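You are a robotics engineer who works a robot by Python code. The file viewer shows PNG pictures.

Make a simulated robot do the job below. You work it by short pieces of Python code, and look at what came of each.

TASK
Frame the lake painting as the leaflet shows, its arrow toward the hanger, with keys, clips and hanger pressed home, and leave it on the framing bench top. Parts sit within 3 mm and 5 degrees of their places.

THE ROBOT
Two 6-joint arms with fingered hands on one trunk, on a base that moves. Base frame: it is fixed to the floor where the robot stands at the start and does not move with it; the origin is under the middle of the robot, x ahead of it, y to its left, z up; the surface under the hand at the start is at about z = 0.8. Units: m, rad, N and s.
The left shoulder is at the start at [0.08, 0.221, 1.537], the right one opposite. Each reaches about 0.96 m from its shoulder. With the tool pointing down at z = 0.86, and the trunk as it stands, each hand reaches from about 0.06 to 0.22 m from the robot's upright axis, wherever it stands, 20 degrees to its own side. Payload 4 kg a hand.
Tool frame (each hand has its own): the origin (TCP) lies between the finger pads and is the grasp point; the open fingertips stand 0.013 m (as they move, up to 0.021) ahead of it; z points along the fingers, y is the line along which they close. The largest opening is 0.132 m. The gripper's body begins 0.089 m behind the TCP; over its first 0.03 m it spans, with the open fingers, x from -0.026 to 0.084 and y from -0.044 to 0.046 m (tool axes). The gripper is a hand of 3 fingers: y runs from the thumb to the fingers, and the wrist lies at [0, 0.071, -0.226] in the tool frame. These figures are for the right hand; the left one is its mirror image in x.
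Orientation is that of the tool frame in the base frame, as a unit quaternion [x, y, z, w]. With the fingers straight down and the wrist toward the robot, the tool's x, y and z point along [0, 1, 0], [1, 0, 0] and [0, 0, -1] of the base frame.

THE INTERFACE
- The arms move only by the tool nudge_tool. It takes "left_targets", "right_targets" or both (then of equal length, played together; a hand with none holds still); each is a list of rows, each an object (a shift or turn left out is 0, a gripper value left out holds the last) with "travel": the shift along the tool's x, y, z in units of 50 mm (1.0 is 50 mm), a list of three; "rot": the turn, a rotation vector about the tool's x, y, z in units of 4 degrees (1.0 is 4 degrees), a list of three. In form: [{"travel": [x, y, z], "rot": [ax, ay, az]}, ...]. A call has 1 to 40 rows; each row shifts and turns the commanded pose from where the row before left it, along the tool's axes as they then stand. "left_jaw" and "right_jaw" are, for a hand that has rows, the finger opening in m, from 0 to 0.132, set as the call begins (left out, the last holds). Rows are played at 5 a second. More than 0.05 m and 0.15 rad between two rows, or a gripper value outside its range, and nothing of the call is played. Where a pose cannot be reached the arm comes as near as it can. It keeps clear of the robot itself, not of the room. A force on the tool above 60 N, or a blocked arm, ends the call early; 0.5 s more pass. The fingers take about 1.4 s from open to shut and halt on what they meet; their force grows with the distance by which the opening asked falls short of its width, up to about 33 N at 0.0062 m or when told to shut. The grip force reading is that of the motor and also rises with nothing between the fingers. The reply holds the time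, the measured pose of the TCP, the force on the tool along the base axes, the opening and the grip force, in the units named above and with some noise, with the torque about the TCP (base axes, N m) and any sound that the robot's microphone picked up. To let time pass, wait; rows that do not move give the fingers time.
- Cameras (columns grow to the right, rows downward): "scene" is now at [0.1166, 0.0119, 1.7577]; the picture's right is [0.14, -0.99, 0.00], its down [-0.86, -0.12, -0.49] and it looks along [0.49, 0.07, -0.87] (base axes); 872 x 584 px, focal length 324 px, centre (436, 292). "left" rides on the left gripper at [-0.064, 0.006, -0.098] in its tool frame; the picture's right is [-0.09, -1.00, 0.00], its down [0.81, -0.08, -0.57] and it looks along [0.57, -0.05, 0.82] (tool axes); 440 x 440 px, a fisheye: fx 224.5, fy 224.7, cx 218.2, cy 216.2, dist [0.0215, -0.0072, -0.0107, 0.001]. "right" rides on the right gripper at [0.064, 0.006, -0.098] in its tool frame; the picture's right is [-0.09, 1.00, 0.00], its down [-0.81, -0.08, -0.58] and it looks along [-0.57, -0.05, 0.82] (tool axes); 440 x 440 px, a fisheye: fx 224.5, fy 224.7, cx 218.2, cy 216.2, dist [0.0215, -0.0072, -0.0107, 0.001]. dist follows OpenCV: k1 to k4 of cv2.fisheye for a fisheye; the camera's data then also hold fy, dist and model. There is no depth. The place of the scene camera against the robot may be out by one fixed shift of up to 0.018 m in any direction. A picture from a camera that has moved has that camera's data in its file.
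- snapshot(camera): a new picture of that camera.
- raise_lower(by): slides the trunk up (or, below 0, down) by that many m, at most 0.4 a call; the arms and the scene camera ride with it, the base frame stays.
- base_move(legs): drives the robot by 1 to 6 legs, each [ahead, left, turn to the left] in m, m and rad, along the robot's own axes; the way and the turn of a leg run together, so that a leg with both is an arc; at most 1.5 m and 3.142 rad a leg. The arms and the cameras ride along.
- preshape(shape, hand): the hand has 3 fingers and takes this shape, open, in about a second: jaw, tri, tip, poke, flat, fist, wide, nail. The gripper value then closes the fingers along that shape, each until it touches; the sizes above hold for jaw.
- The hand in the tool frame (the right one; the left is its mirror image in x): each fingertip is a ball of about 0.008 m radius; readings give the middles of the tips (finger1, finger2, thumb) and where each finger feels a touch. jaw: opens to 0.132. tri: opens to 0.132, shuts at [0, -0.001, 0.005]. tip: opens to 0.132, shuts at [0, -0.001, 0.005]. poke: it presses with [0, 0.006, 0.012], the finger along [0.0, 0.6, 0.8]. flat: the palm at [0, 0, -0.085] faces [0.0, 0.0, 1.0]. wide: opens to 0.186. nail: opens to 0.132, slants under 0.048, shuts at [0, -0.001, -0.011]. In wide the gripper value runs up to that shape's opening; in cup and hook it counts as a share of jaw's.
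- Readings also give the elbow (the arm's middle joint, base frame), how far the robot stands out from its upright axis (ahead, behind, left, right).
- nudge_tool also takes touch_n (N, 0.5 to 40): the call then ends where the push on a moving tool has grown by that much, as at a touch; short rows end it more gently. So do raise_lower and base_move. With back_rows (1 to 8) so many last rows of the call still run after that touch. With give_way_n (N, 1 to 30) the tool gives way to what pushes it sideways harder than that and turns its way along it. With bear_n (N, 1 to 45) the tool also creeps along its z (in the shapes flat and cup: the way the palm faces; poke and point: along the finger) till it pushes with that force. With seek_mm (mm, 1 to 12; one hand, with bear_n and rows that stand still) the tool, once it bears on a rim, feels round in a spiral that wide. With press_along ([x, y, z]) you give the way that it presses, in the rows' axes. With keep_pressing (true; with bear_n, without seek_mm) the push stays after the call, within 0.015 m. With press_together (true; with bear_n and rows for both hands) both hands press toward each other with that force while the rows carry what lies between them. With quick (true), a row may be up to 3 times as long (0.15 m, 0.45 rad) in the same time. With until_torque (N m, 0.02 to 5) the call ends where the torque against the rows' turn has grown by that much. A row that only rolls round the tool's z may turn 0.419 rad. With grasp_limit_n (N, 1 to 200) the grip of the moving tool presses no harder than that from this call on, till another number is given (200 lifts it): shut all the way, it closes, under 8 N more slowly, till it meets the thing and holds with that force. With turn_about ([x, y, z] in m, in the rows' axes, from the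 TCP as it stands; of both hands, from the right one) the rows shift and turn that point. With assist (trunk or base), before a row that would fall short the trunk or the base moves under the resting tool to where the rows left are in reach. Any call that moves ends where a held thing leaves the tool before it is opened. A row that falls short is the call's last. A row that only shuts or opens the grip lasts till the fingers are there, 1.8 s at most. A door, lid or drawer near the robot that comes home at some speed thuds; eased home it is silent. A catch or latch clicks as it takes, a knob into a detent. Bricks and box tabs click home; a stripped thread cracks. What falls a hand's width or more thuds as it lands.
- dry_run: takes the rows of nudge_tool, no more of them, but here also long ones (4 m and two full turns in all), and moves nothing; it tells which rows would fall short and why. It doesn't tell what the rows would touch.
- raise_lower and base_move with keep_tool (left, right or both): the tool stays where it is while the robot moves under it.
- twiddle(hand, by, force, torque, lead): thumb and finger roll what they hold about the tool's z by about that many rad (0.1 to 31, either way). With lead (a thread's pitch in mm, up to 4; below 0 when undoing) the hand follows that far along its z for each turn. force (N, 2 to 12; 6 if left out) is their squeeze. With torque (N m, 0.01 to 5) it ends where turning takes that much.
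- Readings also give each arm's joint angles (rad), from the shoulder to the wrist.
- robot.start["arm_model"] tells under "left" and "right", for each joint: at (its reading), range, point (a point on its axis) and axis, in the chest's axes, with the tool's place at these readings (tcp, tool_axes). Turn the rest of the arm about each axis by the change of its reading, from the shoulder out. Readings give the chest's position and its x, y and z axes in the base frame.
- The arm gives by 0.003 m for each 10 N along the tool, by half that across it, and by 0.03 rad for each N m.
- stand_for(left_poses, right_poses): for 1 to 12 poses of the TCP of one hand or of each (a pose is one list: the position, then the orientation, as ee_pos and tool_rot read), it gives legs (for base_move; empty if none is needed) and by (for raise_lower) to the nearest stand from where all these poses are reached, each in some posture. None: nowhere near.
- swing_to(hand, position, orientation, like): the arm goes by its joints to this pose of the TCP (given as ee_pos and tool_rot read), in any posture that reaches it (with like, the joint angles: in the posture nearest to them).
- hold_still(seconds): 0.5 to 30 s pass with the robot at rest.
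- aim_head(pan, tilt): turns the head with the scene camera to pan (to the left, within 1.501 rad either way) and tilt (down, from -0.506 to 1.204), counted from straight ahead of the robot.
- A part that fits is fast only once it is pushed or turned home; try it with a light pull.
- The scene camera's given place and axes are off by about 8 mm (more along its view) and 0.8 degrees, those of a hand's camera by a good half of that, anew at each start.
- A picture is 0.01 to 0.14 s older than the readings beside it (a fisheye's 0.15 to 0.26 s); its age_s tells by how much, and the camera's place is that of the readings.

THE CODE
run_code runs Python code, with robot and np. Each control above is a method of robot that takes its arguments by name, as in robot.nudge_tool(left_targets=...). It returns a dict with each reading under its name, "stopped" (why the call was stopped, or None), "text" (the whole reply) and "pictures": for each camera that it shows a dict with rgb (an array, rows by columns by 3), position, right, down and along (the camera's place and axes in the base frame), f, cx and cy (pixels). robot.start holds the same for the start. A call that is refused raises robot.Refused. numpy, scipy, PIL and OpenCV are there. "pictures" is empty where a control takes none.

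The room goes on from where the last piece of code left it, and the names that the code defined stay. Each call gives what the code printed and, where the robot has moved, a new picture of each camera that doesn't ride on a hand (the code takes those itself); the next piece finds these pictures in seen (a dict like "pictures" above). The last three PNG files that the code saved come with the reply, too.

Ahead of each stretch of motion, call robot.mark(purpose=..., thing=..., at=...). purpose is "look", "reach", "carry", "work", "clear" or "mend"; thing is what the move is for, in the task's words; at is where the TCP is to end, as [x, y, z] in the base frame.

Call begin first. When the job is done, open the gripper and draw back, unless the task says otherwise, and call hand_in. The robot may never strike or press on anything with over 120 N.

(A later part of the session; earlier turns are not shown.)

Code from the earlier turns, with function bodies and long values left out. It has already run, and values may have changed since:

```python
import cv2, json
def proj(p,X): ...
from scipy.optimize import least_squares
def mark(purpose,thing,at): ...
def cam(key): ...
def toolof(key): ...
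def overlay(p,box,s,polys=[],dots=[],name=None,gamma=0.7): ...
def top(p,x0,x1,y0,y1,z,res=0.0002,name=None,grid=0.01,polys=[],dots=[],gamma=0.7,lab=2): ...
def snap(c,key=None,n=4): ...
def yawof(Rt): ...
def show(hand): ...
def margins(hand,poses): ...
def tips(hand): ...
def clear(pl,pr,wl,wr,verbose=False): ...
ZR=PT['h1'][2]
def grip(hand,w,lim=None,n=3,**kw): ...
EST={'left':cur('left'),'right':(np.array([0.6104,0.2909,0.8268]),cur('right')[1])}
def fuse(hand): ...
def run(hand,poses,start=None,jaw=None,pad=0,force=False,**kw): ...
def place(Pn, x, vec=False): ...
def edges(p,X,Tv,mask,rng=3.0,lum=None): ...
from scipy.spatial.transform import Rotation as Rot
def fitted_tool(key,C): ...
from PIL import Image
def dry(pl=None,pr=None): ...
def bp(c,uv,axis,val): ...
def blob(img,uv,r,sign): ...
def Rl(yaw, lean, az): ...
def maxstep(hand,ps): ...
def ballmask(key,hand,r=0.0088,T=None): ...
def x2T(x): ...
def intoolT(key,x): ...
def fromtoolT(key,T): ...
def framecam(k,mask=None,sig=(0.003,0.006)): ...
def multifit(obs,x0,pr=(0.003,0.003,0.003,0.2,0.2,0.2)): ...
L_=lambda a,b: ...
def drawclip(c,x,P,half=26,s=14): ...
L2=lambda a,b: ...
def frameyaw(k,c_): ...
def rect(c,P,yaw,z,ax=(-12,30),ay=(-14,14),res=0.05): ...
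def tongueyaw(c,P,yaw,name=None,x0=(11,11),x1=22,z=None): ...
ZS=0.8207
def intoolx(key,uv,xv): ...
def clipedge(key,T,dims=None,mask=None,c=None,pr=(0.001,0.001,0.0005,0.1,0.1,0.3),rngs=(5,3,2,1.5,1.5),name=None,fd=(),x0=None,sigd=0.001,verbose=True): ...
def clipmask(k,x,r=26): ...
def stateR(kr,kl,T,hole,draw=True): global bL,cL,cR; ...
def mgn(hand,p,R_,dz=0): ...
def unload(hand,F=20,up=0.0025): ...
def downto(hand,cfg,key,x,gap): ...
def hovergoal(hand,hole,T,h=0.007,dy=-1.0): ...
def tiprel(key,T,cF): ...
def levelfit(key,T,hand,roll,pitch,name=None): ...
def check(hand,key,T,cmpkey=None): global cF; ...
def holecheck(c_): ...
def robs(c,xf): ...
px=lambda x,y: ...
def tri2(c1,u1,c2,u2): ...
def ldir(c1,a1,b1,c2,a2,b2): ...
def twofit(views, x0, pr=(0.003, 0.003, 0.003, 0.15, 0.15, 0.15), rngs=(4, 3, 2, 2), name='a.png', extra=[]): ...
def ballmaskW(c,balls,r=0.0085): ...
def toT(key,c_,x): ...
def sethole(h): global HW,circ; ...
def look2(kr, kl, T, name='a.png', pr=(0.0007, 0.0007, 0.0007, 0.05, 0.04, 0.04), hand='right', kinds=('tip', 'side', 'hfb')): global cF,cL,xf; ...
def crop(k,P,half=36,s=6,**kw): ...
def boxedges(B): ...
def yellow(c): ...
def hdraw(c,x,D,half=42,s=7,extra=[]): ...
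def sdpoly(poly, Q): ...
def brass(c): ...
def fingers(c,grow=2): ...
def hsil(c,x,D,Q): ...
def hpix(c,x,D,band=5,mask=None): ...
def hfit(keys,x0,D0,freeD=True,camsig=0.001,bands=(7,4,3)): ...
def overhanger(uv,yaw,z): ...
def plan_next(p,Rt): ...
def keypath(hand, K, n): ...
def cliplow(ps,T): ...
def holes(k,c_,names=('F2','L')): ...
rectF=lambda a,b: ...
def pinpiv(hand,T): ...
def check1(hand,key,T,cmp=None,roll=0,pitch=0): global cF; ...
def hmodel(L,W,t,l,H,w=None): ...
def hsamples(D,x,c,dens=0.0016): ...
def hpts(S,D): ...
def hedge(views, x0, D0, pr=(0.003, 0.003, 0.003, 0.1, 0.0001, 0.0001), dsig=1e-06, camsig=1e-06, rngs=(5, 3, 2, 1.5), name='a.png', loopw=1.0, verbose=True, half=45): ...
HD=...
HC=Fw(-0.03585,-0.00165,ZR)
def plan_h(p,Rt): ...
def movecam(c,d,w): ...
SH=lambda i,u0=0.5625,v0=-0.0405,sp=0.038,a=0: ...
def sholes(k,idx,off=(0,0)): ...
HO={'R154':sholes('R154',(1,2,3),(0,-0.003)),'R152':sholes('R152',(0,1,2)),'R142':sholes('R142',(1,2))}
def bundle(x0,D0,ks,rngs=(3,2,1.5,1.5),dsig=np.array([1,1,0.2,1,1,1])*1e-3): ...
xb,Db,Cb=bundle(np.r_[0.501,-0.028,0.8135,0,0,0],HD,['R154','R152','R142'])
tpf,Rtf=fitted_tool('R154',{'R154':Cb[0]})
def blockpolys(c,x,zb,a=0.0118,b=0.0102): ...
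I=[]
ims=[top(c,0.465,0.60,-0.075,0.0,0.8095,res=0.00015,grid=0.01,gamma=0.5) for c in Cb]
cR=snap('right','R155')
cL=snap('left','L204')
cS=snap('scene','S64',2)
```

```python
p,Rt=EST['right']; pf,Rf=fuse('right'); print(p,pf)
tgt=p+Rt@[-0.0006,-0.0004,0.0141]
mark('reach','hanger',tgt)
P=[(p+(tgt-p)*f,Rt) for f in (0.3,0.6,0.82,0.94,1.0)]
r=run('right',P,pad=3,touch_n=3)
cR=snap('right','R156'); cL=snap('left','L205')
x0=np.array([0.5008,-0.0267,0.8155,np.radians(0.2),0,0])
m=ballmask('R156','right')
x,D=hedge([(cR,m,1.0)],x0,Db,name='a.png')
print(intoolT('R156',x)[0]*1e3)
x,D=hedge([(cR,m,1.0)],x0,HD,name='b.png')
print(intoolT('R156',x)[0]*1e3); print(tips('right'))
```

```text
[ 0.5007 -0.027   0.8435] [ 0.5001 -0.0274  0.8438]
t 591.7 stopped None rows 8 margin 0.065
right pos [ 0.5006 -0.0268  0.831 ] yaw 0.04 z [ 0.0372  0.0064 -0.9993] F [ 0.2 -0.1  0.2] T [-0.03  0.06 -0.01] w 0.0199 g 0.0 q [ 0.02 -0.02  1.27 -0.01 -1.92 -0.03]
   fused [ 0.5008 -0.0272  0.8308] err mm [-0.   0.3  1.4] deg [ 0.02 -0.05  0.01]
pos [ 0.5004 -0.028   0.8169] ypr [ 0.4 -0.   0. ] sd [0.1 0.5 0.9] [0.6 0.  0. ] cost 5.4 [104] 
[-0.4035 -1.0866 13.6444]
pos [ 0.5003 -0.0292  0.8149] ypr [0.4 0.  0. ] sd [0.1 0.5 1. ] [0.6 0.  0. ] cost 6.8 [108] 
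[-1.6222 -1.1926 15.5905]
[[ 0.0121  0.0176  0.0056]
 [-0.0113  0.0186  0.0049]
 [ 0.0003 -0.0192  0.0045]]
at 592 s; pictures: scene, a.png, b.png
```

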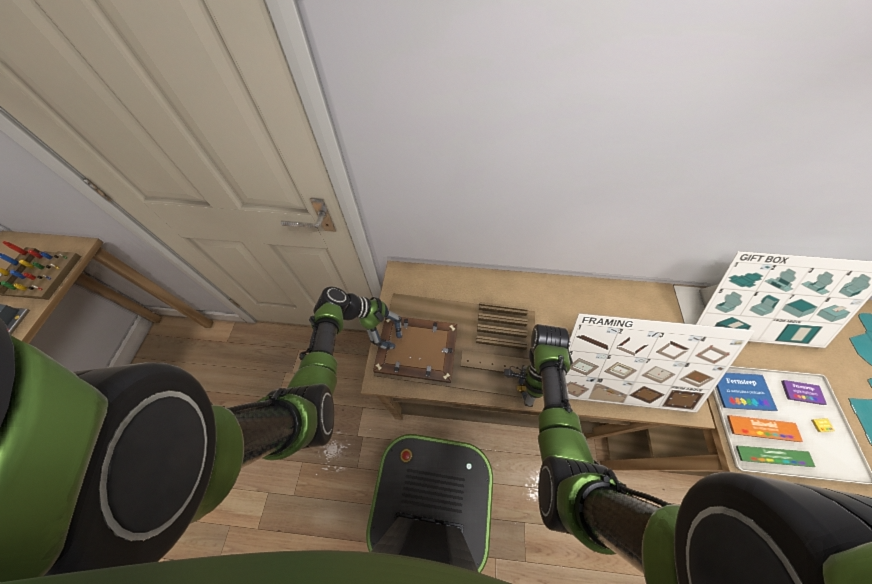

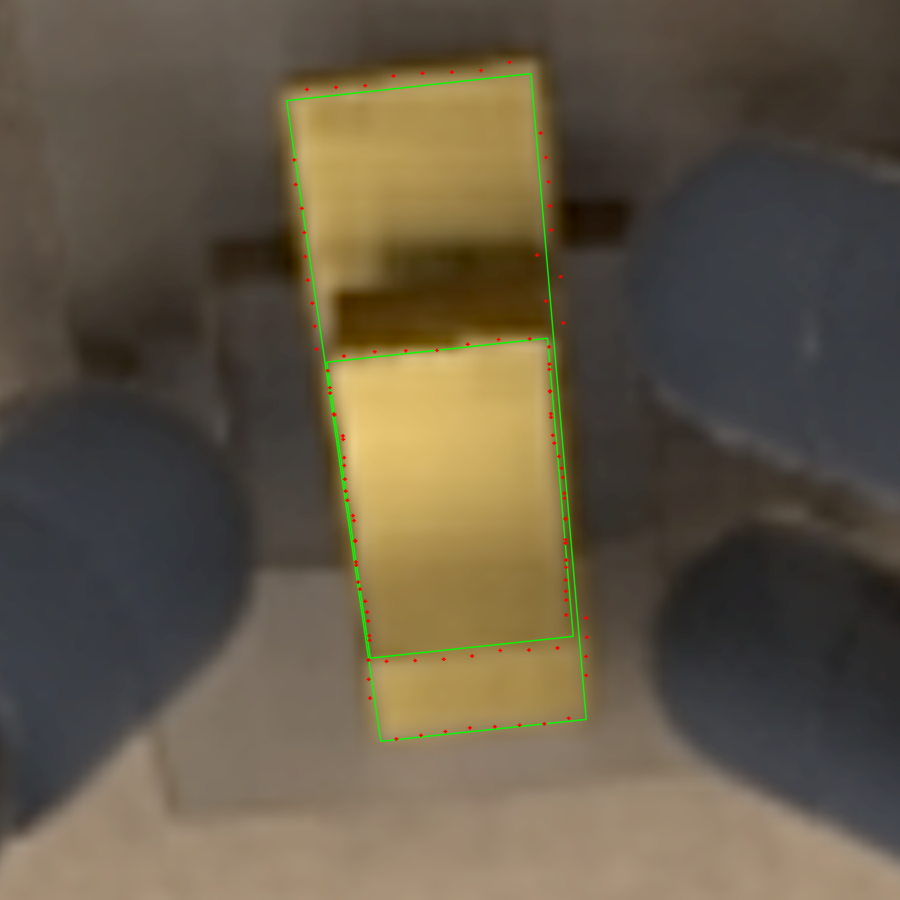

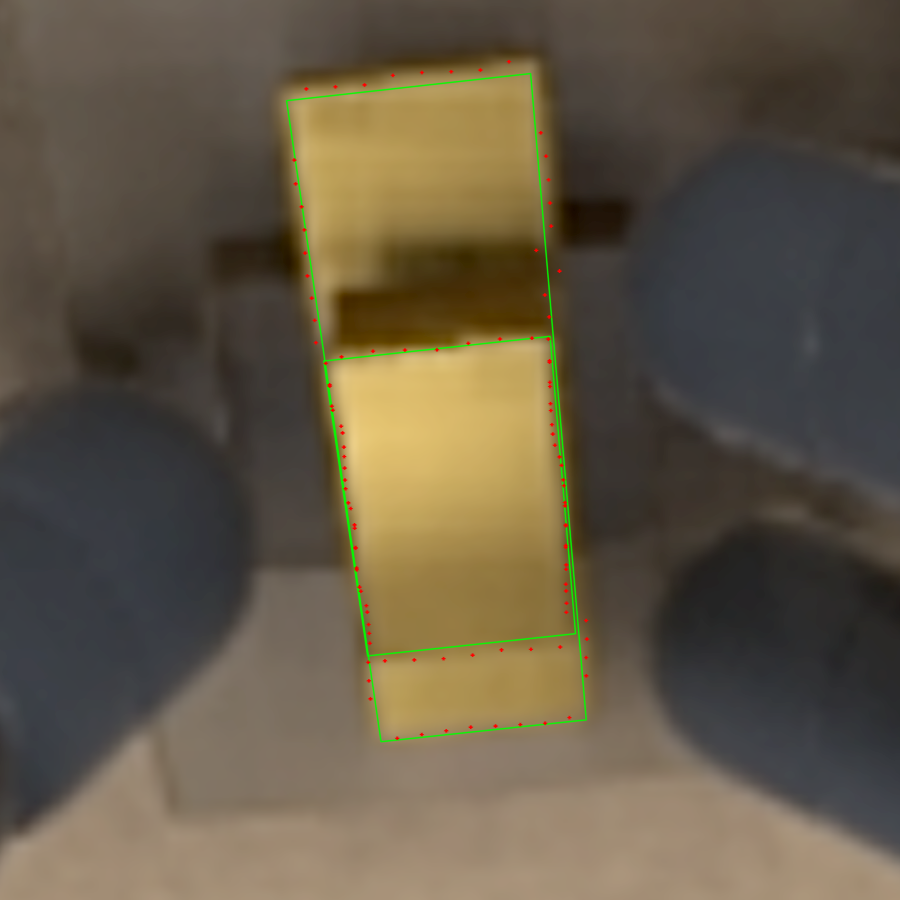

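```python
p,Rt=EST['right']; tgt=p+Rt@[0,0,0.0011]
r=run('right',[(tgt,Rt)],pad=1)
r=grip('right',0.0,lim=4.5)
cR=snap('right','R157')
m=ballmask('R157','right')
x,D=hedge([(cR,m,1.0)],x,(HD+Db)/2,name='a.png')
print(intoolT('R157',x)[0]*1e3)
print([l for l in r['text'].split('\n') if 'right_touch' in l])
Image.fromarray(cv2.resize(cR['rgb'][100:300,120:320],(1000,1000),interpolation=cv2.INTER_CUBIC)).save('b.png')
```

```text
t 592.4 stopped None rows 2 margin 0.102
right pos [ 0.5018 -0.0266  0.8293] yaw 0.04 z [ 0.0372  0.0064 -0.9993] F [-0.4 -0.1  0.4] T [-0.01  0.02  0.04] w 0.0199 g 0.0 q [ 0.02 -0.01  1.26 -0.01 -1.91 -0.03]
   fused [ 0.5018 -0.0271  0.829 ] err mm [0.9 0.4 0.6] deg [ 0.02  0.05 -0.01]
t 593.7 stopped None
  | right_touch: [[0.0101, 0.0066, 0.005], [-0.0101, 0.006, 0.0049], [-0.0003, -0.0059, 0.0051]]
right pos [ 0.5016 -0.0268  0.8296] yaw 0.04 z [ 0.0372  0.0064 -0.9993] F [-0.5 -0.6 -0.5] T [0.03 0.01 0.02] w 0.0083 g 4.1 q [ 0.02 -0.01  1.26 -0.01 -1.91 -0.03]
   tips [[0.0121, 0.0117, 0.0047], [-0.012, 0.0114, 0.005], [-0.0003, -0.0131, 0.0037]]
pos [ 0.5001 -0.0279  0.8154] ypr [1.5 0.  0. ] sd [0.2 0.6 1.1] [0.9 0.  0. ] cost 2.9 [53] 
[-0.1905 -1.9871 13.4366]
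['right_touch: [[0.0101, 0.0066, 0.005], [-0.0101, 0.006, 0.0049], [-0.0003, -0.0059, 0.0051]]']
at 594 s; pictures: scene, a.png, b.png
```

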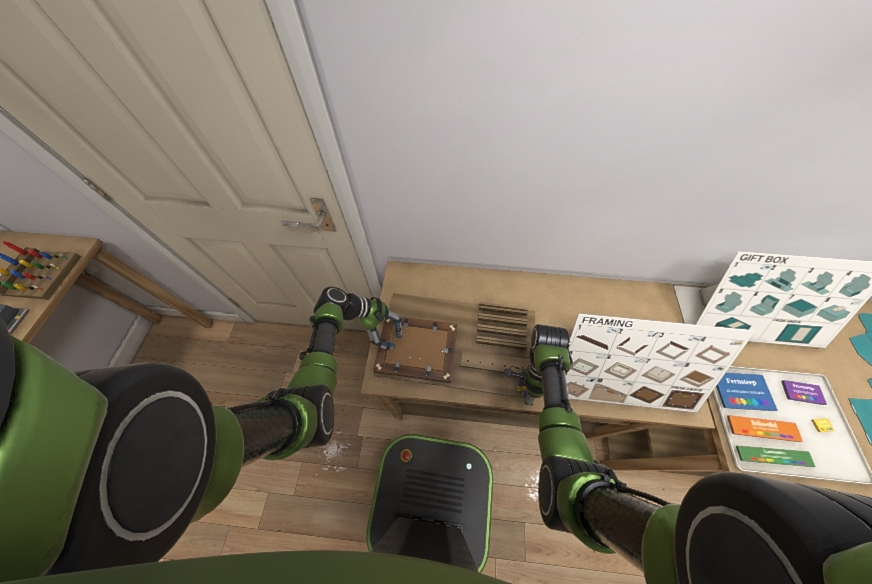

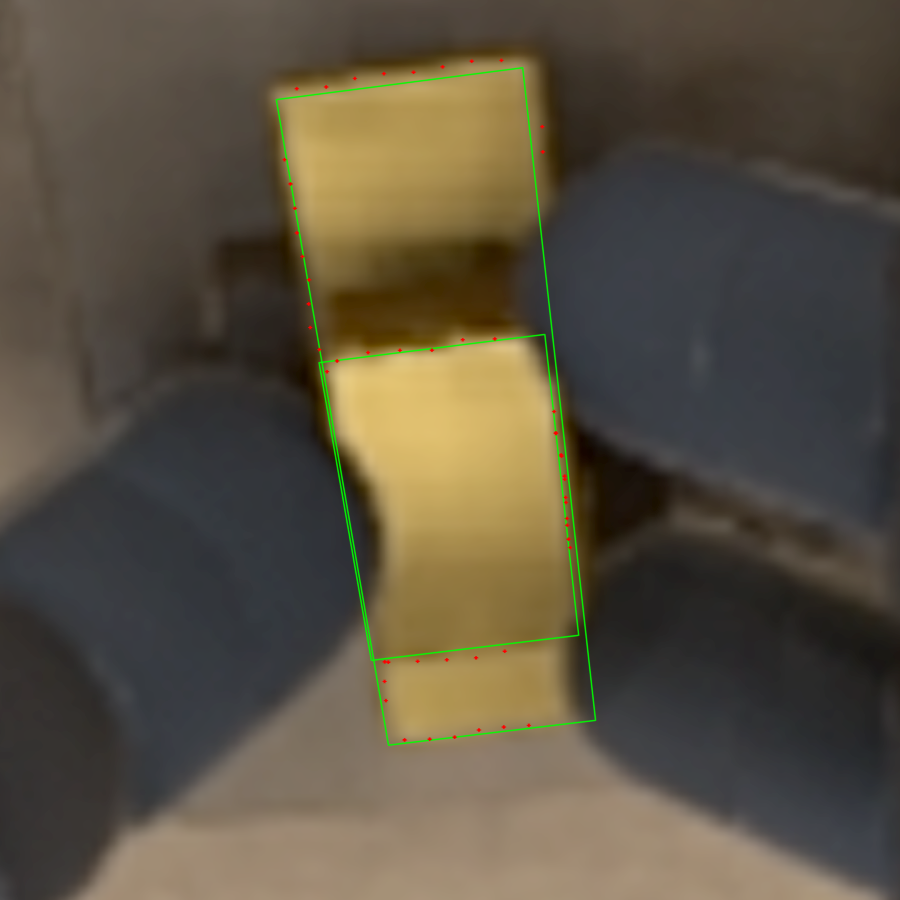

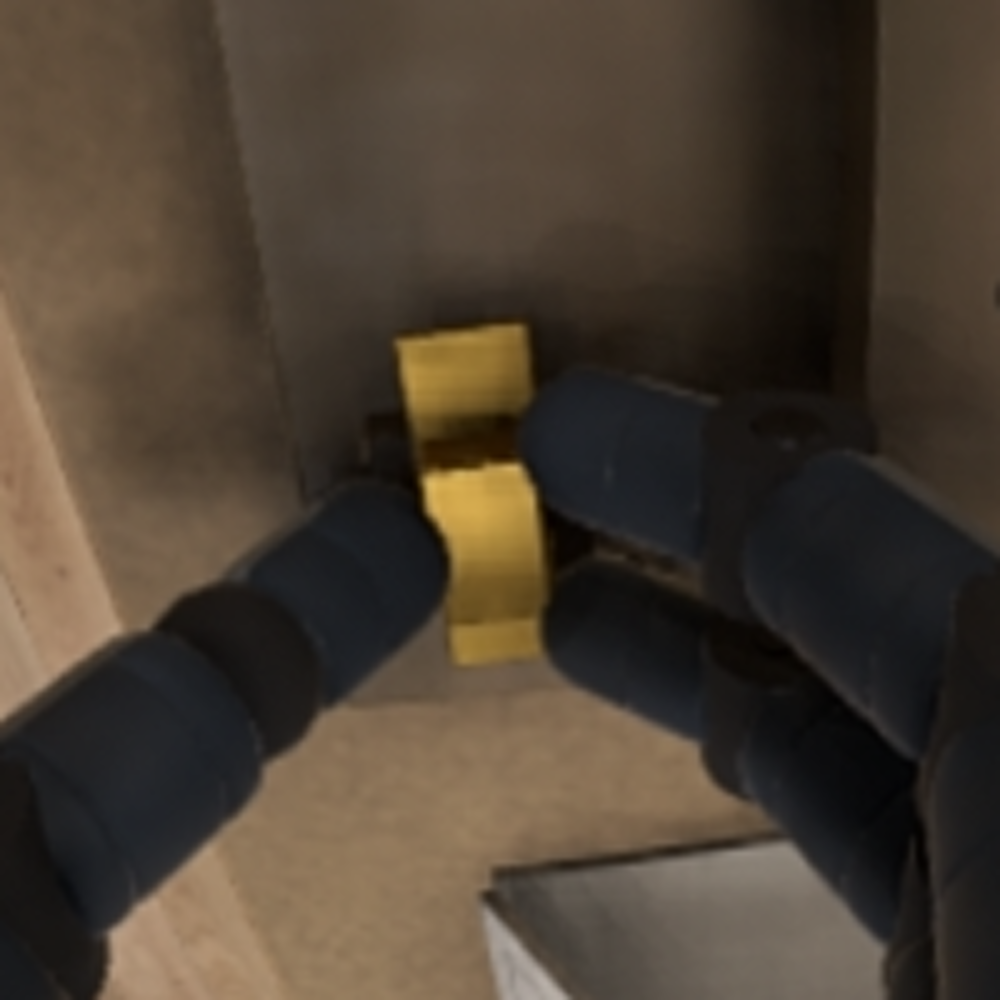

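```python
xG=x.copy(); TG=intoolT('R157',x)
p,Rt=fuse('right'); EST['right']=(p,Rt)
mark('carry','hanger',[HC[0],HC[1],0.838])
P=[(p+[0,d_*0.15*(d_>0.008),d_],Rt) for d_ in (0.003,0.008,0.015,0.022)]
r=run('right',P,pad=3)
cR=snap('right','R158'); print(tips('right'))
m=ballmask('R158','right',r=0.0095)
x,D=hedge([(cR,m,1.0)],fromtoolT('R158',TG),(HD+Db)/2,name='a.png')
print(intoolT('R158',x)[0]*1e3)
Image.fromarray(cv2.resize(cR['rgb'][100:300,120:320],(1000,1000),interpolation=cv2.INTER_CUBIC)).save('b.png')
```

```text
t 595.2 stopped None rows 7 margin 0.026
  | right_touch: [[0.0104, 0.0062, 0.0057], [-0.0099, 0.0062, 0.0051], [0.0003, -0.0067, 0.0048]]
right pos [ 0.5021 -0.023   0.8518] yaw 0.04 z [ 0.0372  0.0064 -0.9993] F [-0.3 -0.8  0. ] T [-0.03  0.03 -0.02] w 0.0083 g 4.5 q [ 0.02 -0.04  1.36 -0.01 -1.98 -0.02]
   fused [ 0.5014 -0.0237  0.8514] err mm [-0.3  0.3  0.1] deg [-0.06 -0.01 -0.04]
[[ 0.0129  0.0118  0.0064]
 [-0.012   0.0114  0.005 ]
 [-0.0003 -0.0131  0.0037]]
pos [ 0.4993 -0.0243  0.838 ] ypr [ 0.1 -0.1 -0. ] sd [0.2 0.6 1.2] [1.1 0.  0. ] cost 2.6 [48] 
[ 0.1304 -1.8532 12.8714]
at 595 s; pictures: scene, a.png, b.png
```

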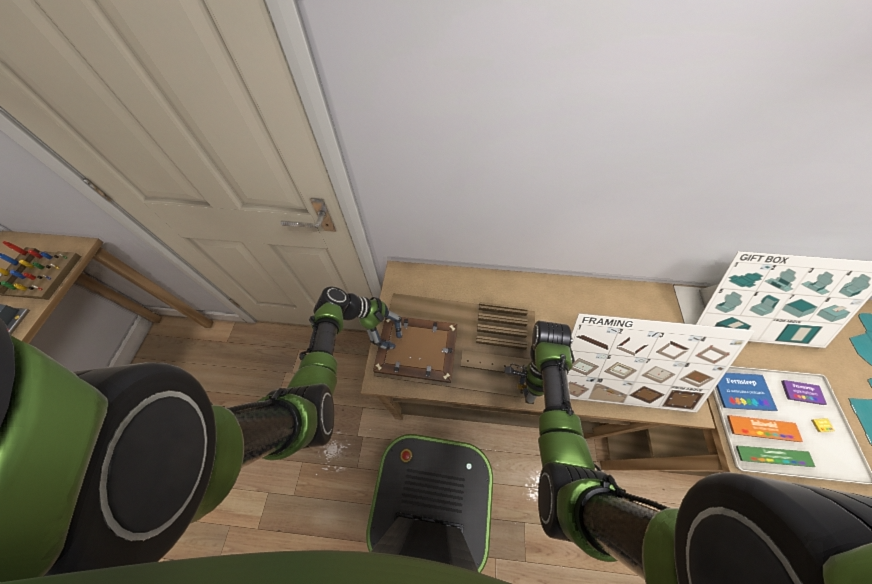

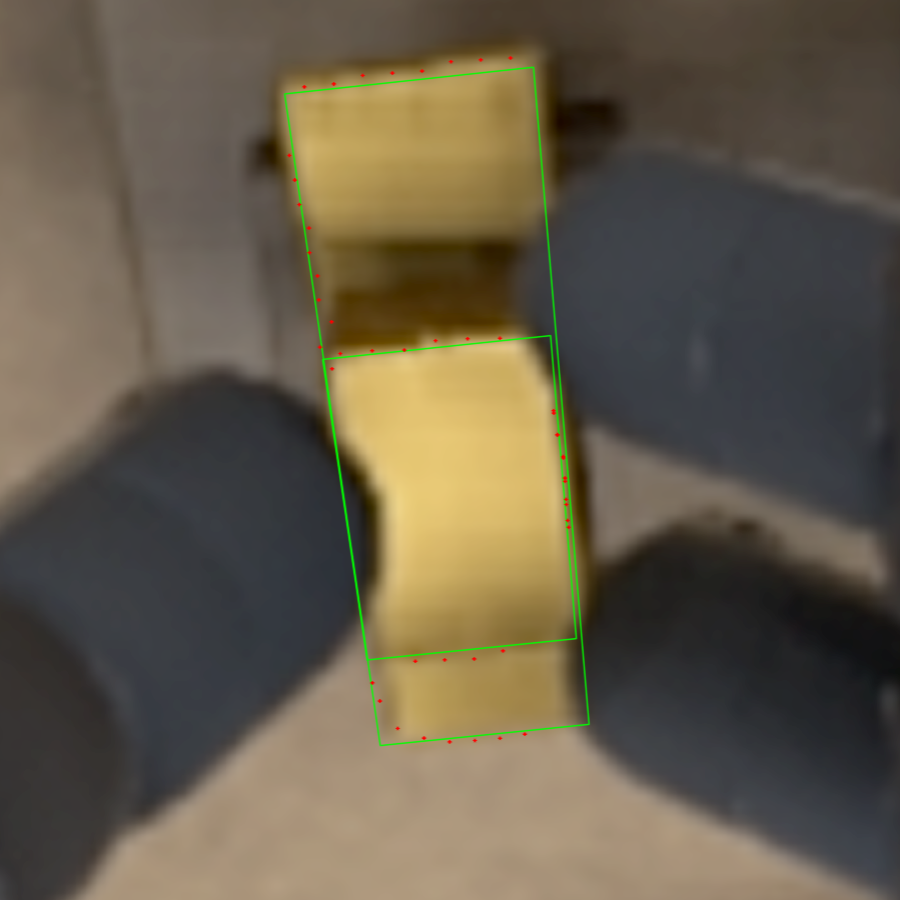

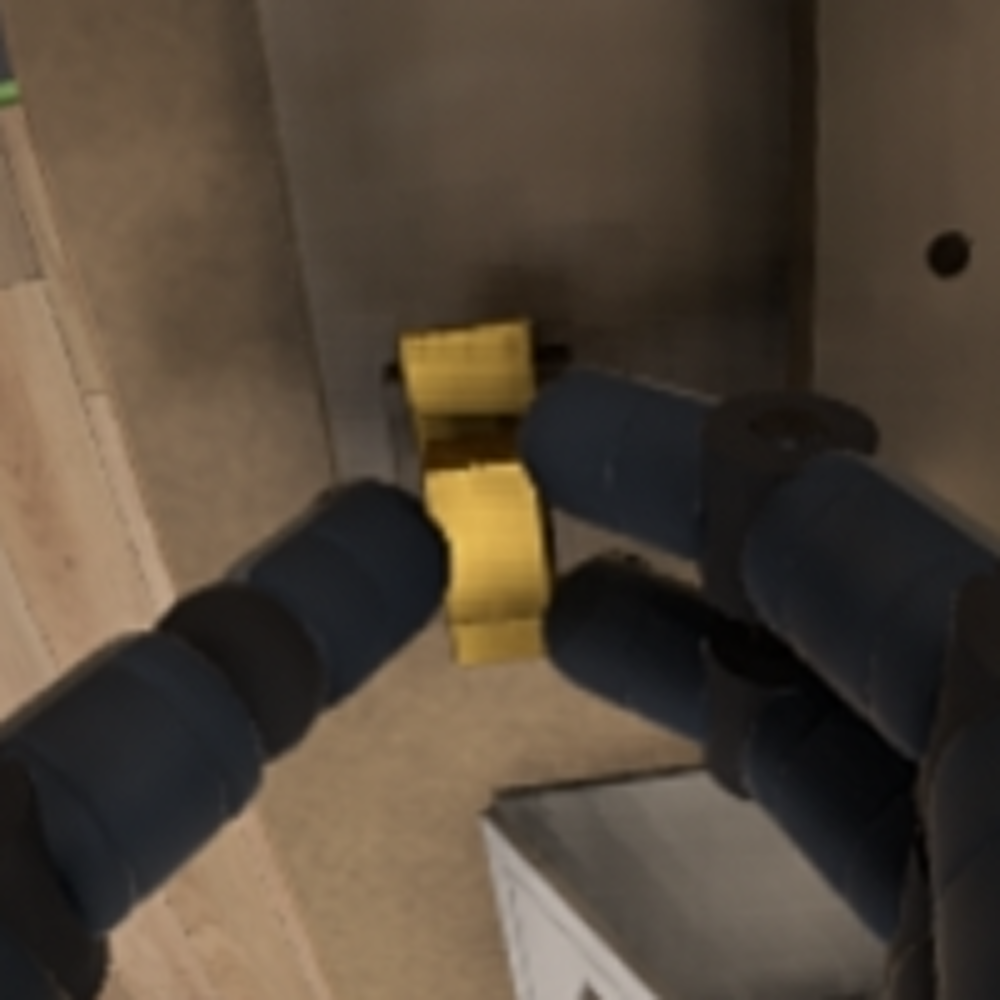

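```python
TH=intoolT('R158',x); print(TH[0]*1e3, np.degrees(Rot.from_matrix(TH[1]).as_euler('xyz')))
# target: hanger level, yaw 181.15, origin over HC
def toolfor(T,xw):
    pw,Rw=x2T(xw); Rt=Rw@T[1].T; return pw-Rt@T[0],Rt
pT,RT=toolfor(TH,np.r_[HC[0],HC[1],ZR+0.016,np.radians(181.15),0,0]); print(pT,yawof(RT),RT[:,2],mgn('right',pT,RT))
p,Rt=EST['right']; print(p,yawof(Rt))
for yaw in (0,30,60,90,120,150,181):
    print(yaw,[ (v,mgn('right',np.array([0.50+0.043*(v+0.02)/0.33,v,0.86]),Rl(yaw,0,0))) for v in (-0.02,0.03,0.08,0.13,0.18,0.23,0.28,0.31)])
```

```text
[ 0.1304 -1.8532 12.8714] [179.5291  -1.9933  89.9533]
[0.5418 0.3123 0.8528] -178.91313521748773 [-0.0346 -0.0089 -0.9994] 0.34
[ 0.5016 -0.024   0.8513] 0.02904515986176764
0 [(-0.02, np.float64(-0.0)), (0.03, np.float64(0.01)), (0.08, np.float64(0.03)), (0.13, np.float64(0.07)), (0.18, np.float64(0.12)), (0.23, np.float64(0.18)), (0.28, np.float64(0.14)), (0.31, np.float64(0.07))]
30 [(-0.02, np.float64(0.06)), (0.03, np.float64(0.03)), (0.08, np.float64(0.02)), (0.13, np.float64(0.02)), (0.18, np.float64(0.05)), (0.23, np.float64(0.1)), (0.28, np.float64(0.1)), (0.31, np.float64(0.01))]
60 [(-0.02, np.float64(0.23)), (0.03, np.float64(0.16)), (0.08, np.float64(0.12)), (0.13, np.float64(0.1)), (0.18, np.float64(0.1)), (0.23, np.float64(0.13)), (0.28, np.float64(0.1)), (0.31, np.float64(0.01))]
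90 [(-0.02, np.float64(0.49)), (0.03, np.float64(0.39)), (0.08, np.float64(0.32)), (0.13, np.float64(0.27)), (0.18, np.float64(0.25)), (0.23, np.float64(0.25)), (0.28, np.float64(0.16)), (0.31, np.float64(0.07))]
120 [(-0.02, np.float64(0.82)), (0.03, np.float64(0.71)), (0.08, np.float64(0.61)), (0.13, np.float64(0.54)), (0.18, np.float64(0.49)), (0.23, np.float64(0.39)), (0.28, np.float64(0.25)), (0.31, np.float64(0.16))]
150 [(-0.02, np.float64(0.78)), (0.03, np.float64(0.86)), (0.08, np.float64(0.79)), (0.13, np.float64(0.71)), (0.18, np.float64(0.61)), (0.23, np.float64(0.49)), (0.28, np.float64(0.36)), (0.31, np.float64(0.27))]
181 [(-0.02, np.float64(-0.1)), (0.03, np.float64(0.16)), (0.08, np.float64(0.43)), (0.13, np.float64(0.62)), (0.18, np.float64(0.69)), (0.23, np.float64(0.58)), (0.28, np.float64(0.45)), (0.31, np.float64(0.37))]
at 595 s; pictures: none, as the robot has not moved
```

```python
pT,RT=toolfor(TH,np.r_[HC[0]-0.001,HC[1]+0.0005,ZR+0.015,np.radians(181.15),0,0])
p,Rt=EST['right']
K=[[0,p[0],p[1],p[2],0,0],[0.2,0.508,0.015,0.860,42,1.5],[0.45,0.520,0.10,0.866,100,0],[0.7,0.533,0.21,0.866,152,0],[0.88,0.539,0.288,0.859,176,0],[1,pT[0],pT[1],pT[2],181.1,0]]
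P=keypath('right',K,28); P[-1]=(pT,RT)
print(maxstep('right',P),margins('right',P)); o=clear([EST['left']]*len(P),P,0.022,0.01); print(dry(pr=P))
assert o[0]>0.01 and maxstep('right',P)[0]<0.15
mark('carry','hanger',pT)
r=run('right',P,pad=3)
cR=snap('right','R159'); cL=snap('left','L206'); print(tips('right'))
Image.fromarray(np.hstack([cv2.resize(cR['rgb'],(880,880),interpolation=cv2.INTER_CUBIC),cv2.resize(cL['rgb'],(880,880),interpolation=cv2.INTER_CUBIC)])).save('a.png')
```

```text
(0.148, np.float64(0.017)) (0.029, 0.09)
clear: arms 0.046 sheetsL 0.219 sheetsR 0.040 leaflet 0.042 lowL 0.837 lowR 0.838
every row is in reach
t 599.4 stopped stopped in row 19 (right hand): the held thing left the tool; the commanded pose is now the measured one rows 31 margin 0.029
  | stopped in row 19 (right hand): the held thing left the tool; the commanded pose is now the measured one
right pos [0.5272 0.1699 0.8648] yaw 134.73 z [-0.0223  0.0156 -0.9996] F [-0.3 -0.2 -0.7] T [ 0.01  0.01 -0.01] w 0.0 g 4.3 q [-0.73 -0.03  1.39 -0.69 -1.38 -1.49]
   fused [0.5273 0.1688 0.8651] err mm [ -13.5 -144.    13.4] deg [ -0.07  -0.48 -46.42]
[[ 0.0126  0.0057  0.0065]
 [-0.0117  0.0066  0.0064]
 [ 0.0009 -0.0076  0.0037]]
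at 599 s; pictures: scene, a.png
```

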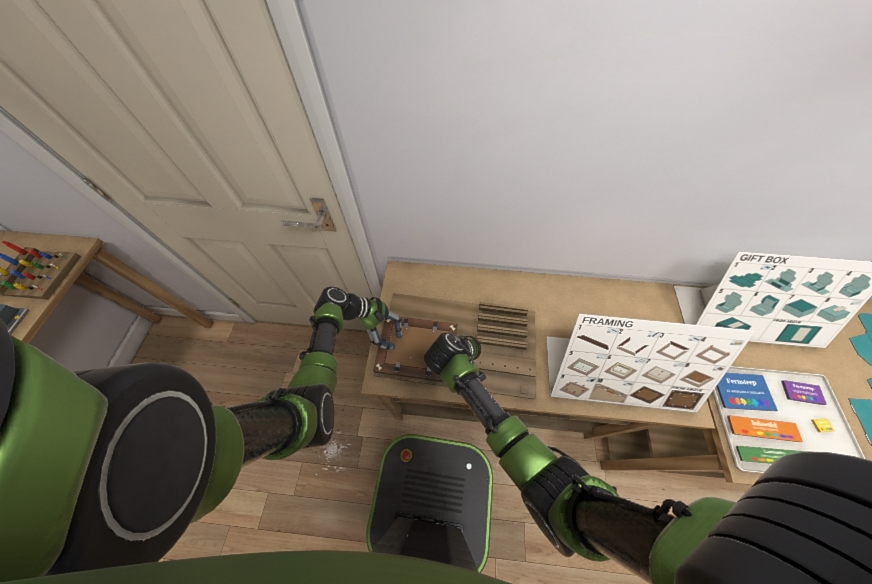

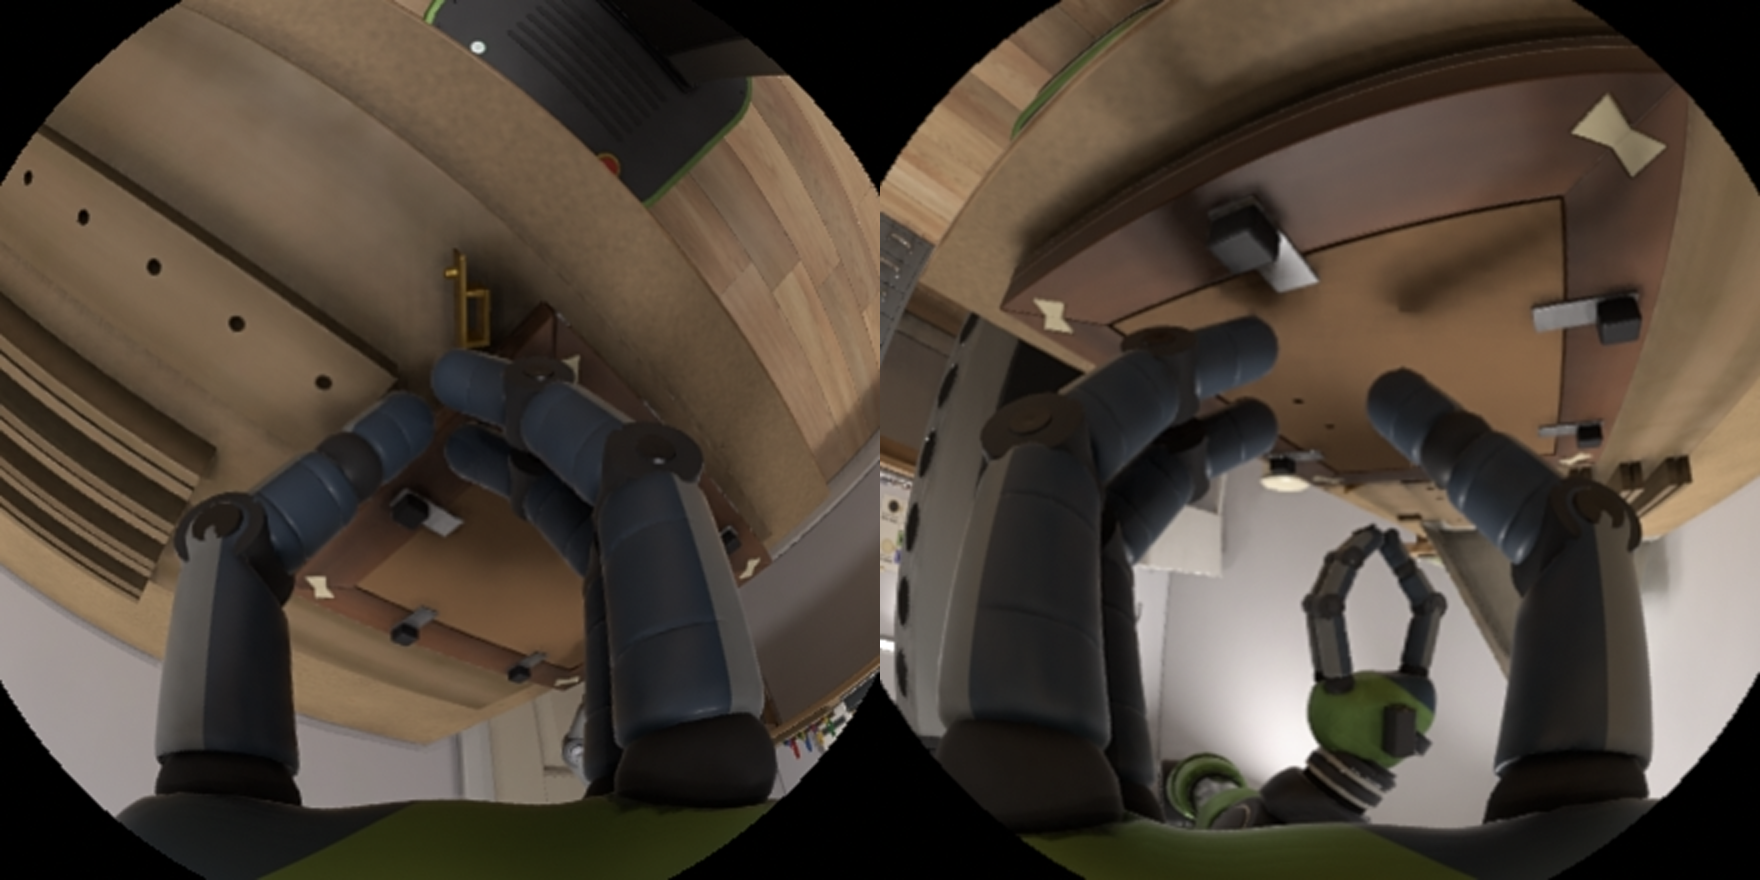

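```python
cR=snap('right','R160',8); cL=snap('left','L207',4); cS=snap('scene','S65',3)
print(r['text'])
Image.fromarray(overlay(cR,(200,110,280,190),12,gamma=0.6)).save('a.png')
for uv in [(230,125),(231,174),(223,136),(243,147),(243,173)]: print(uv,bp(cR,uv,2,0.822).round(4),bp(cR,uv,2,0.809).round(4))
Image.fromarray(overlay(cS,(420,330,520,410),10,gamma=0.7)).save('b.png')
Image.fromarray(overlay(cL,(215,215,305,295),11,gamma=0.7)).save('c.png')
```

```text
time: 599.4
left_ee_pos: [0.5374, 0.4469, 0.8545]
left_tool_rot: [-0.525, 0.797, -0.162, -0.25]
left_wrist_force: [0.3, 0.1, 0.2]
left_torque: [0.01, 0.03, 0.01]
left_width: 0.0219
left_finger_force: 0.1
left_shape: tip
left_fingertips: [[-0.0119, 0.0183, 0.0054], [0.0114, 0.018, 0.0054], [-0.0002, -0.0196, 0.0042]]
left_joint angles: [0.279, 0.12, 0.0, 1.052, 0.962, -1.194, 2.176]
left_elbow: [0.2433, 0.4743, 1.2107]
right_ee_pos: [0.5042, 0.2294, 0.8648]
right_tool_rot: [-0.433, 0.901, 0.011, -0.008]
right_wrist_force: [-0.3, -0.2, -0.7]
right_torque: [0.01, 0.01, -0.01]
right_width: 0.0
right_finger_force: 4.3
right_shape: tip
right_fingertips: [[0.0126, 0.0057, 0.0065], [-0.0117, 0.0066, 0.0064], [0.0009, -0.0076, 0.0037]]
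right_joint angles: [-0.726, -0.03, 0.0, 1.393, -0.686, -1.377, -1.487]
right_elbow: [0.2365, 0.0244, 1.1998]
right joints allow a turn about the tool's z of: [4.887, -1.222]
trunk travel left (down, up): [-0.83, 0.01]
robot x, y, heading: [0.1135, 0.2177, 0.114]
stands out: [0.532, 0.29, 0.393, 0.321]
chest position: [0.1164, 0.2175, 1.577]
chest axes: [[0.9936, 0.1129, -0.0017], [-0.1129, 0.9936, -0.0004], [0.0017, 0.0006, 1.0]]
head pan, tilt: [0.138, 1.052]
stopped in row 19 (right hand): the held thing left the tool; the commanded pose is now the measured one
(230, 125) [0.4934 0.1503 0.822 ] [0.4947 0.1528 0.809 ]
(231, 174) [0.5188 0.1728 0.822 ] [0.5223 0.1773 0.809 ]
(223, 136) [0.5018 0.1516 0.822 ] [0.5037 0.1541 0.809 ]
(243, 147) [0.4992 0.1663 0.822 ] [0.5009 0.1703 0.809 ]
(243, 173) [0.513  0.1788 0.822 ] [0.516  0.1838 0.809 ]
at 599 s; pictures: a.png, b.png, c.png
```

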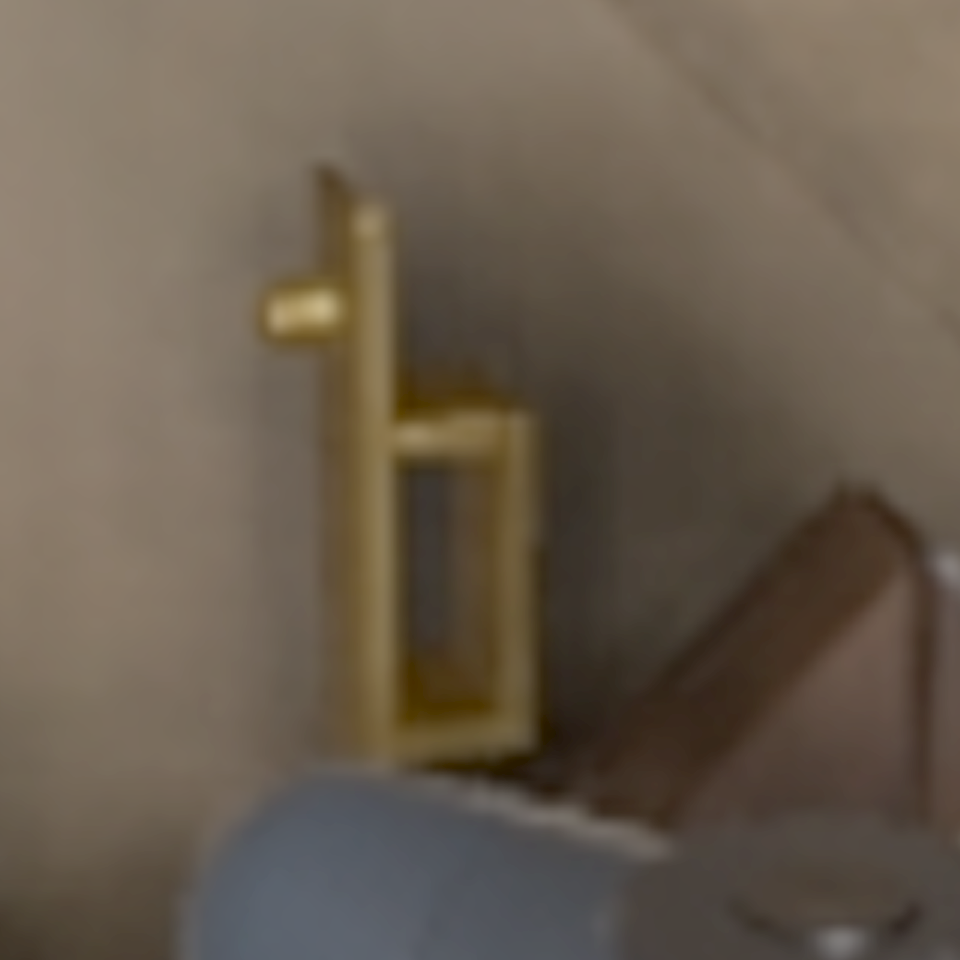

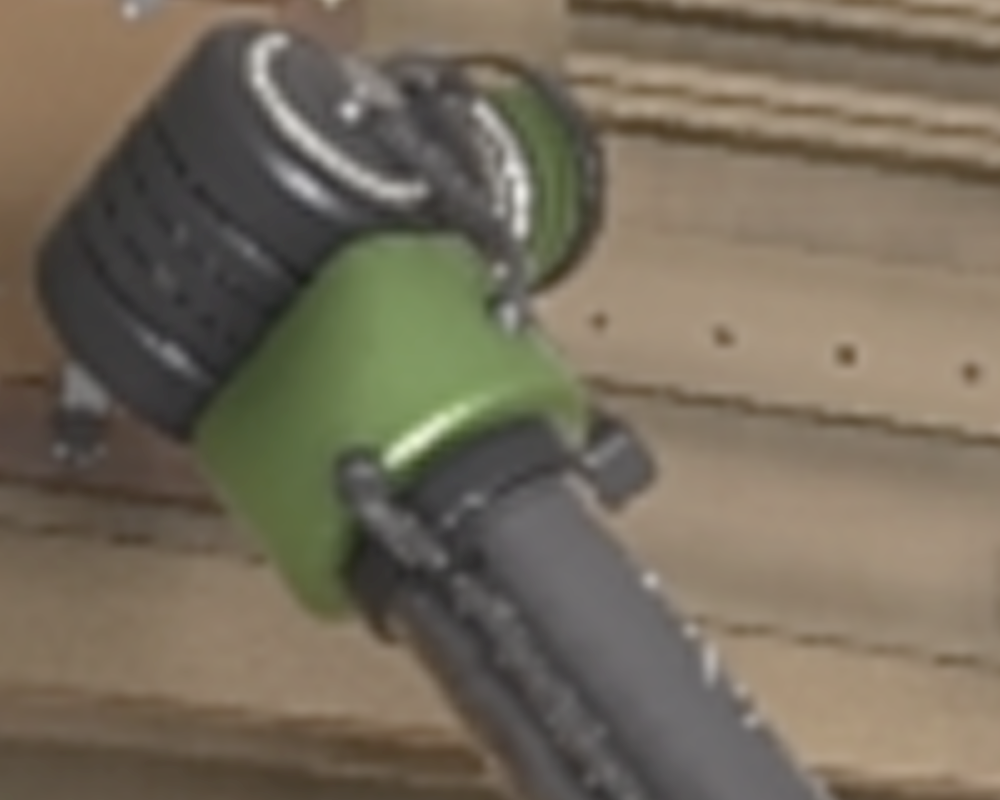

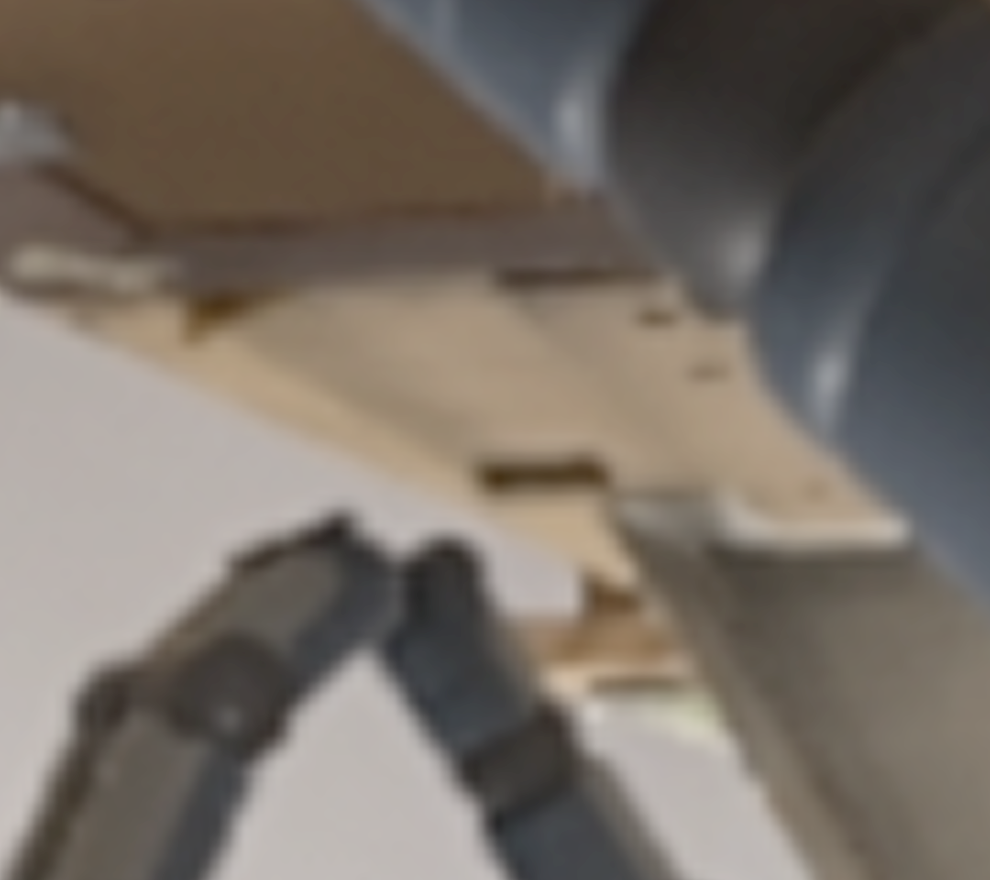

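```python
print(cR['position'], toolof('R160'))
def topv(c,z,u0,u1,v0,v1,s=10000,gamma=0.6,grid=0.01):
    H_,W_=int((u1-u0)*s),int((v1-v0)*s); U,V=np.meshgrid(u1-np.arange(H_)/s,v1-np.arange(W_)/s,indexing='ij')
    uv=proj(c,np.c_[U.ravel(),V.ravel(),np.full(U.size,z)]).astype(np.float32)
    t=cv2.remap(c['rgb'],uv[:,0].reshape(H_,W_),uv[:,1].reshape(H_,W_),cv2.INTER_CUBIC); t=np.ascontiguousarray((255*(t/255.)**gamma).astype(np.uint8))
    if grid:
        for u in np.arange(np.ceil(u0/grid)*grid,u1,grid):
            for v in np.arange(np.ceil(v0/grid)*grid,v1,grid): cv2.circle(t,(int((v1-v)*s),int((u1-u)*s)),2,(255,0,0),-1)
            cv2.putText(t,'%.2f'%u,(2,int((u1-u)*s)),0,0.4,(255,255,255),1)
        for v in np.arange(np.ceil(v0/grid)*grid,v1,grid): cv2.putText(t,'%.2f'%v,(int((v1-v)*s)-14,12),0,0.4,(255,255,255),1)
    return t
Image.fromarray(np.hstack([topv(cR,0.8225,0.465,0.565,0.125,0.22),topv(cR,0.809,0.465,0.565,0.125,0.22)])).save('a.png')
```

```text
[0.4802 0.1238 0.9635] (array([0.5274, 0.1677, 0.8655]), array([[-0.7118, -0.702 , -0.0242],
       [-0.7023,  0.7117,  0.0137],
       [ 0.0076,  0.0268, -0.9996]]))
at 599 s; pictures: a.png
```

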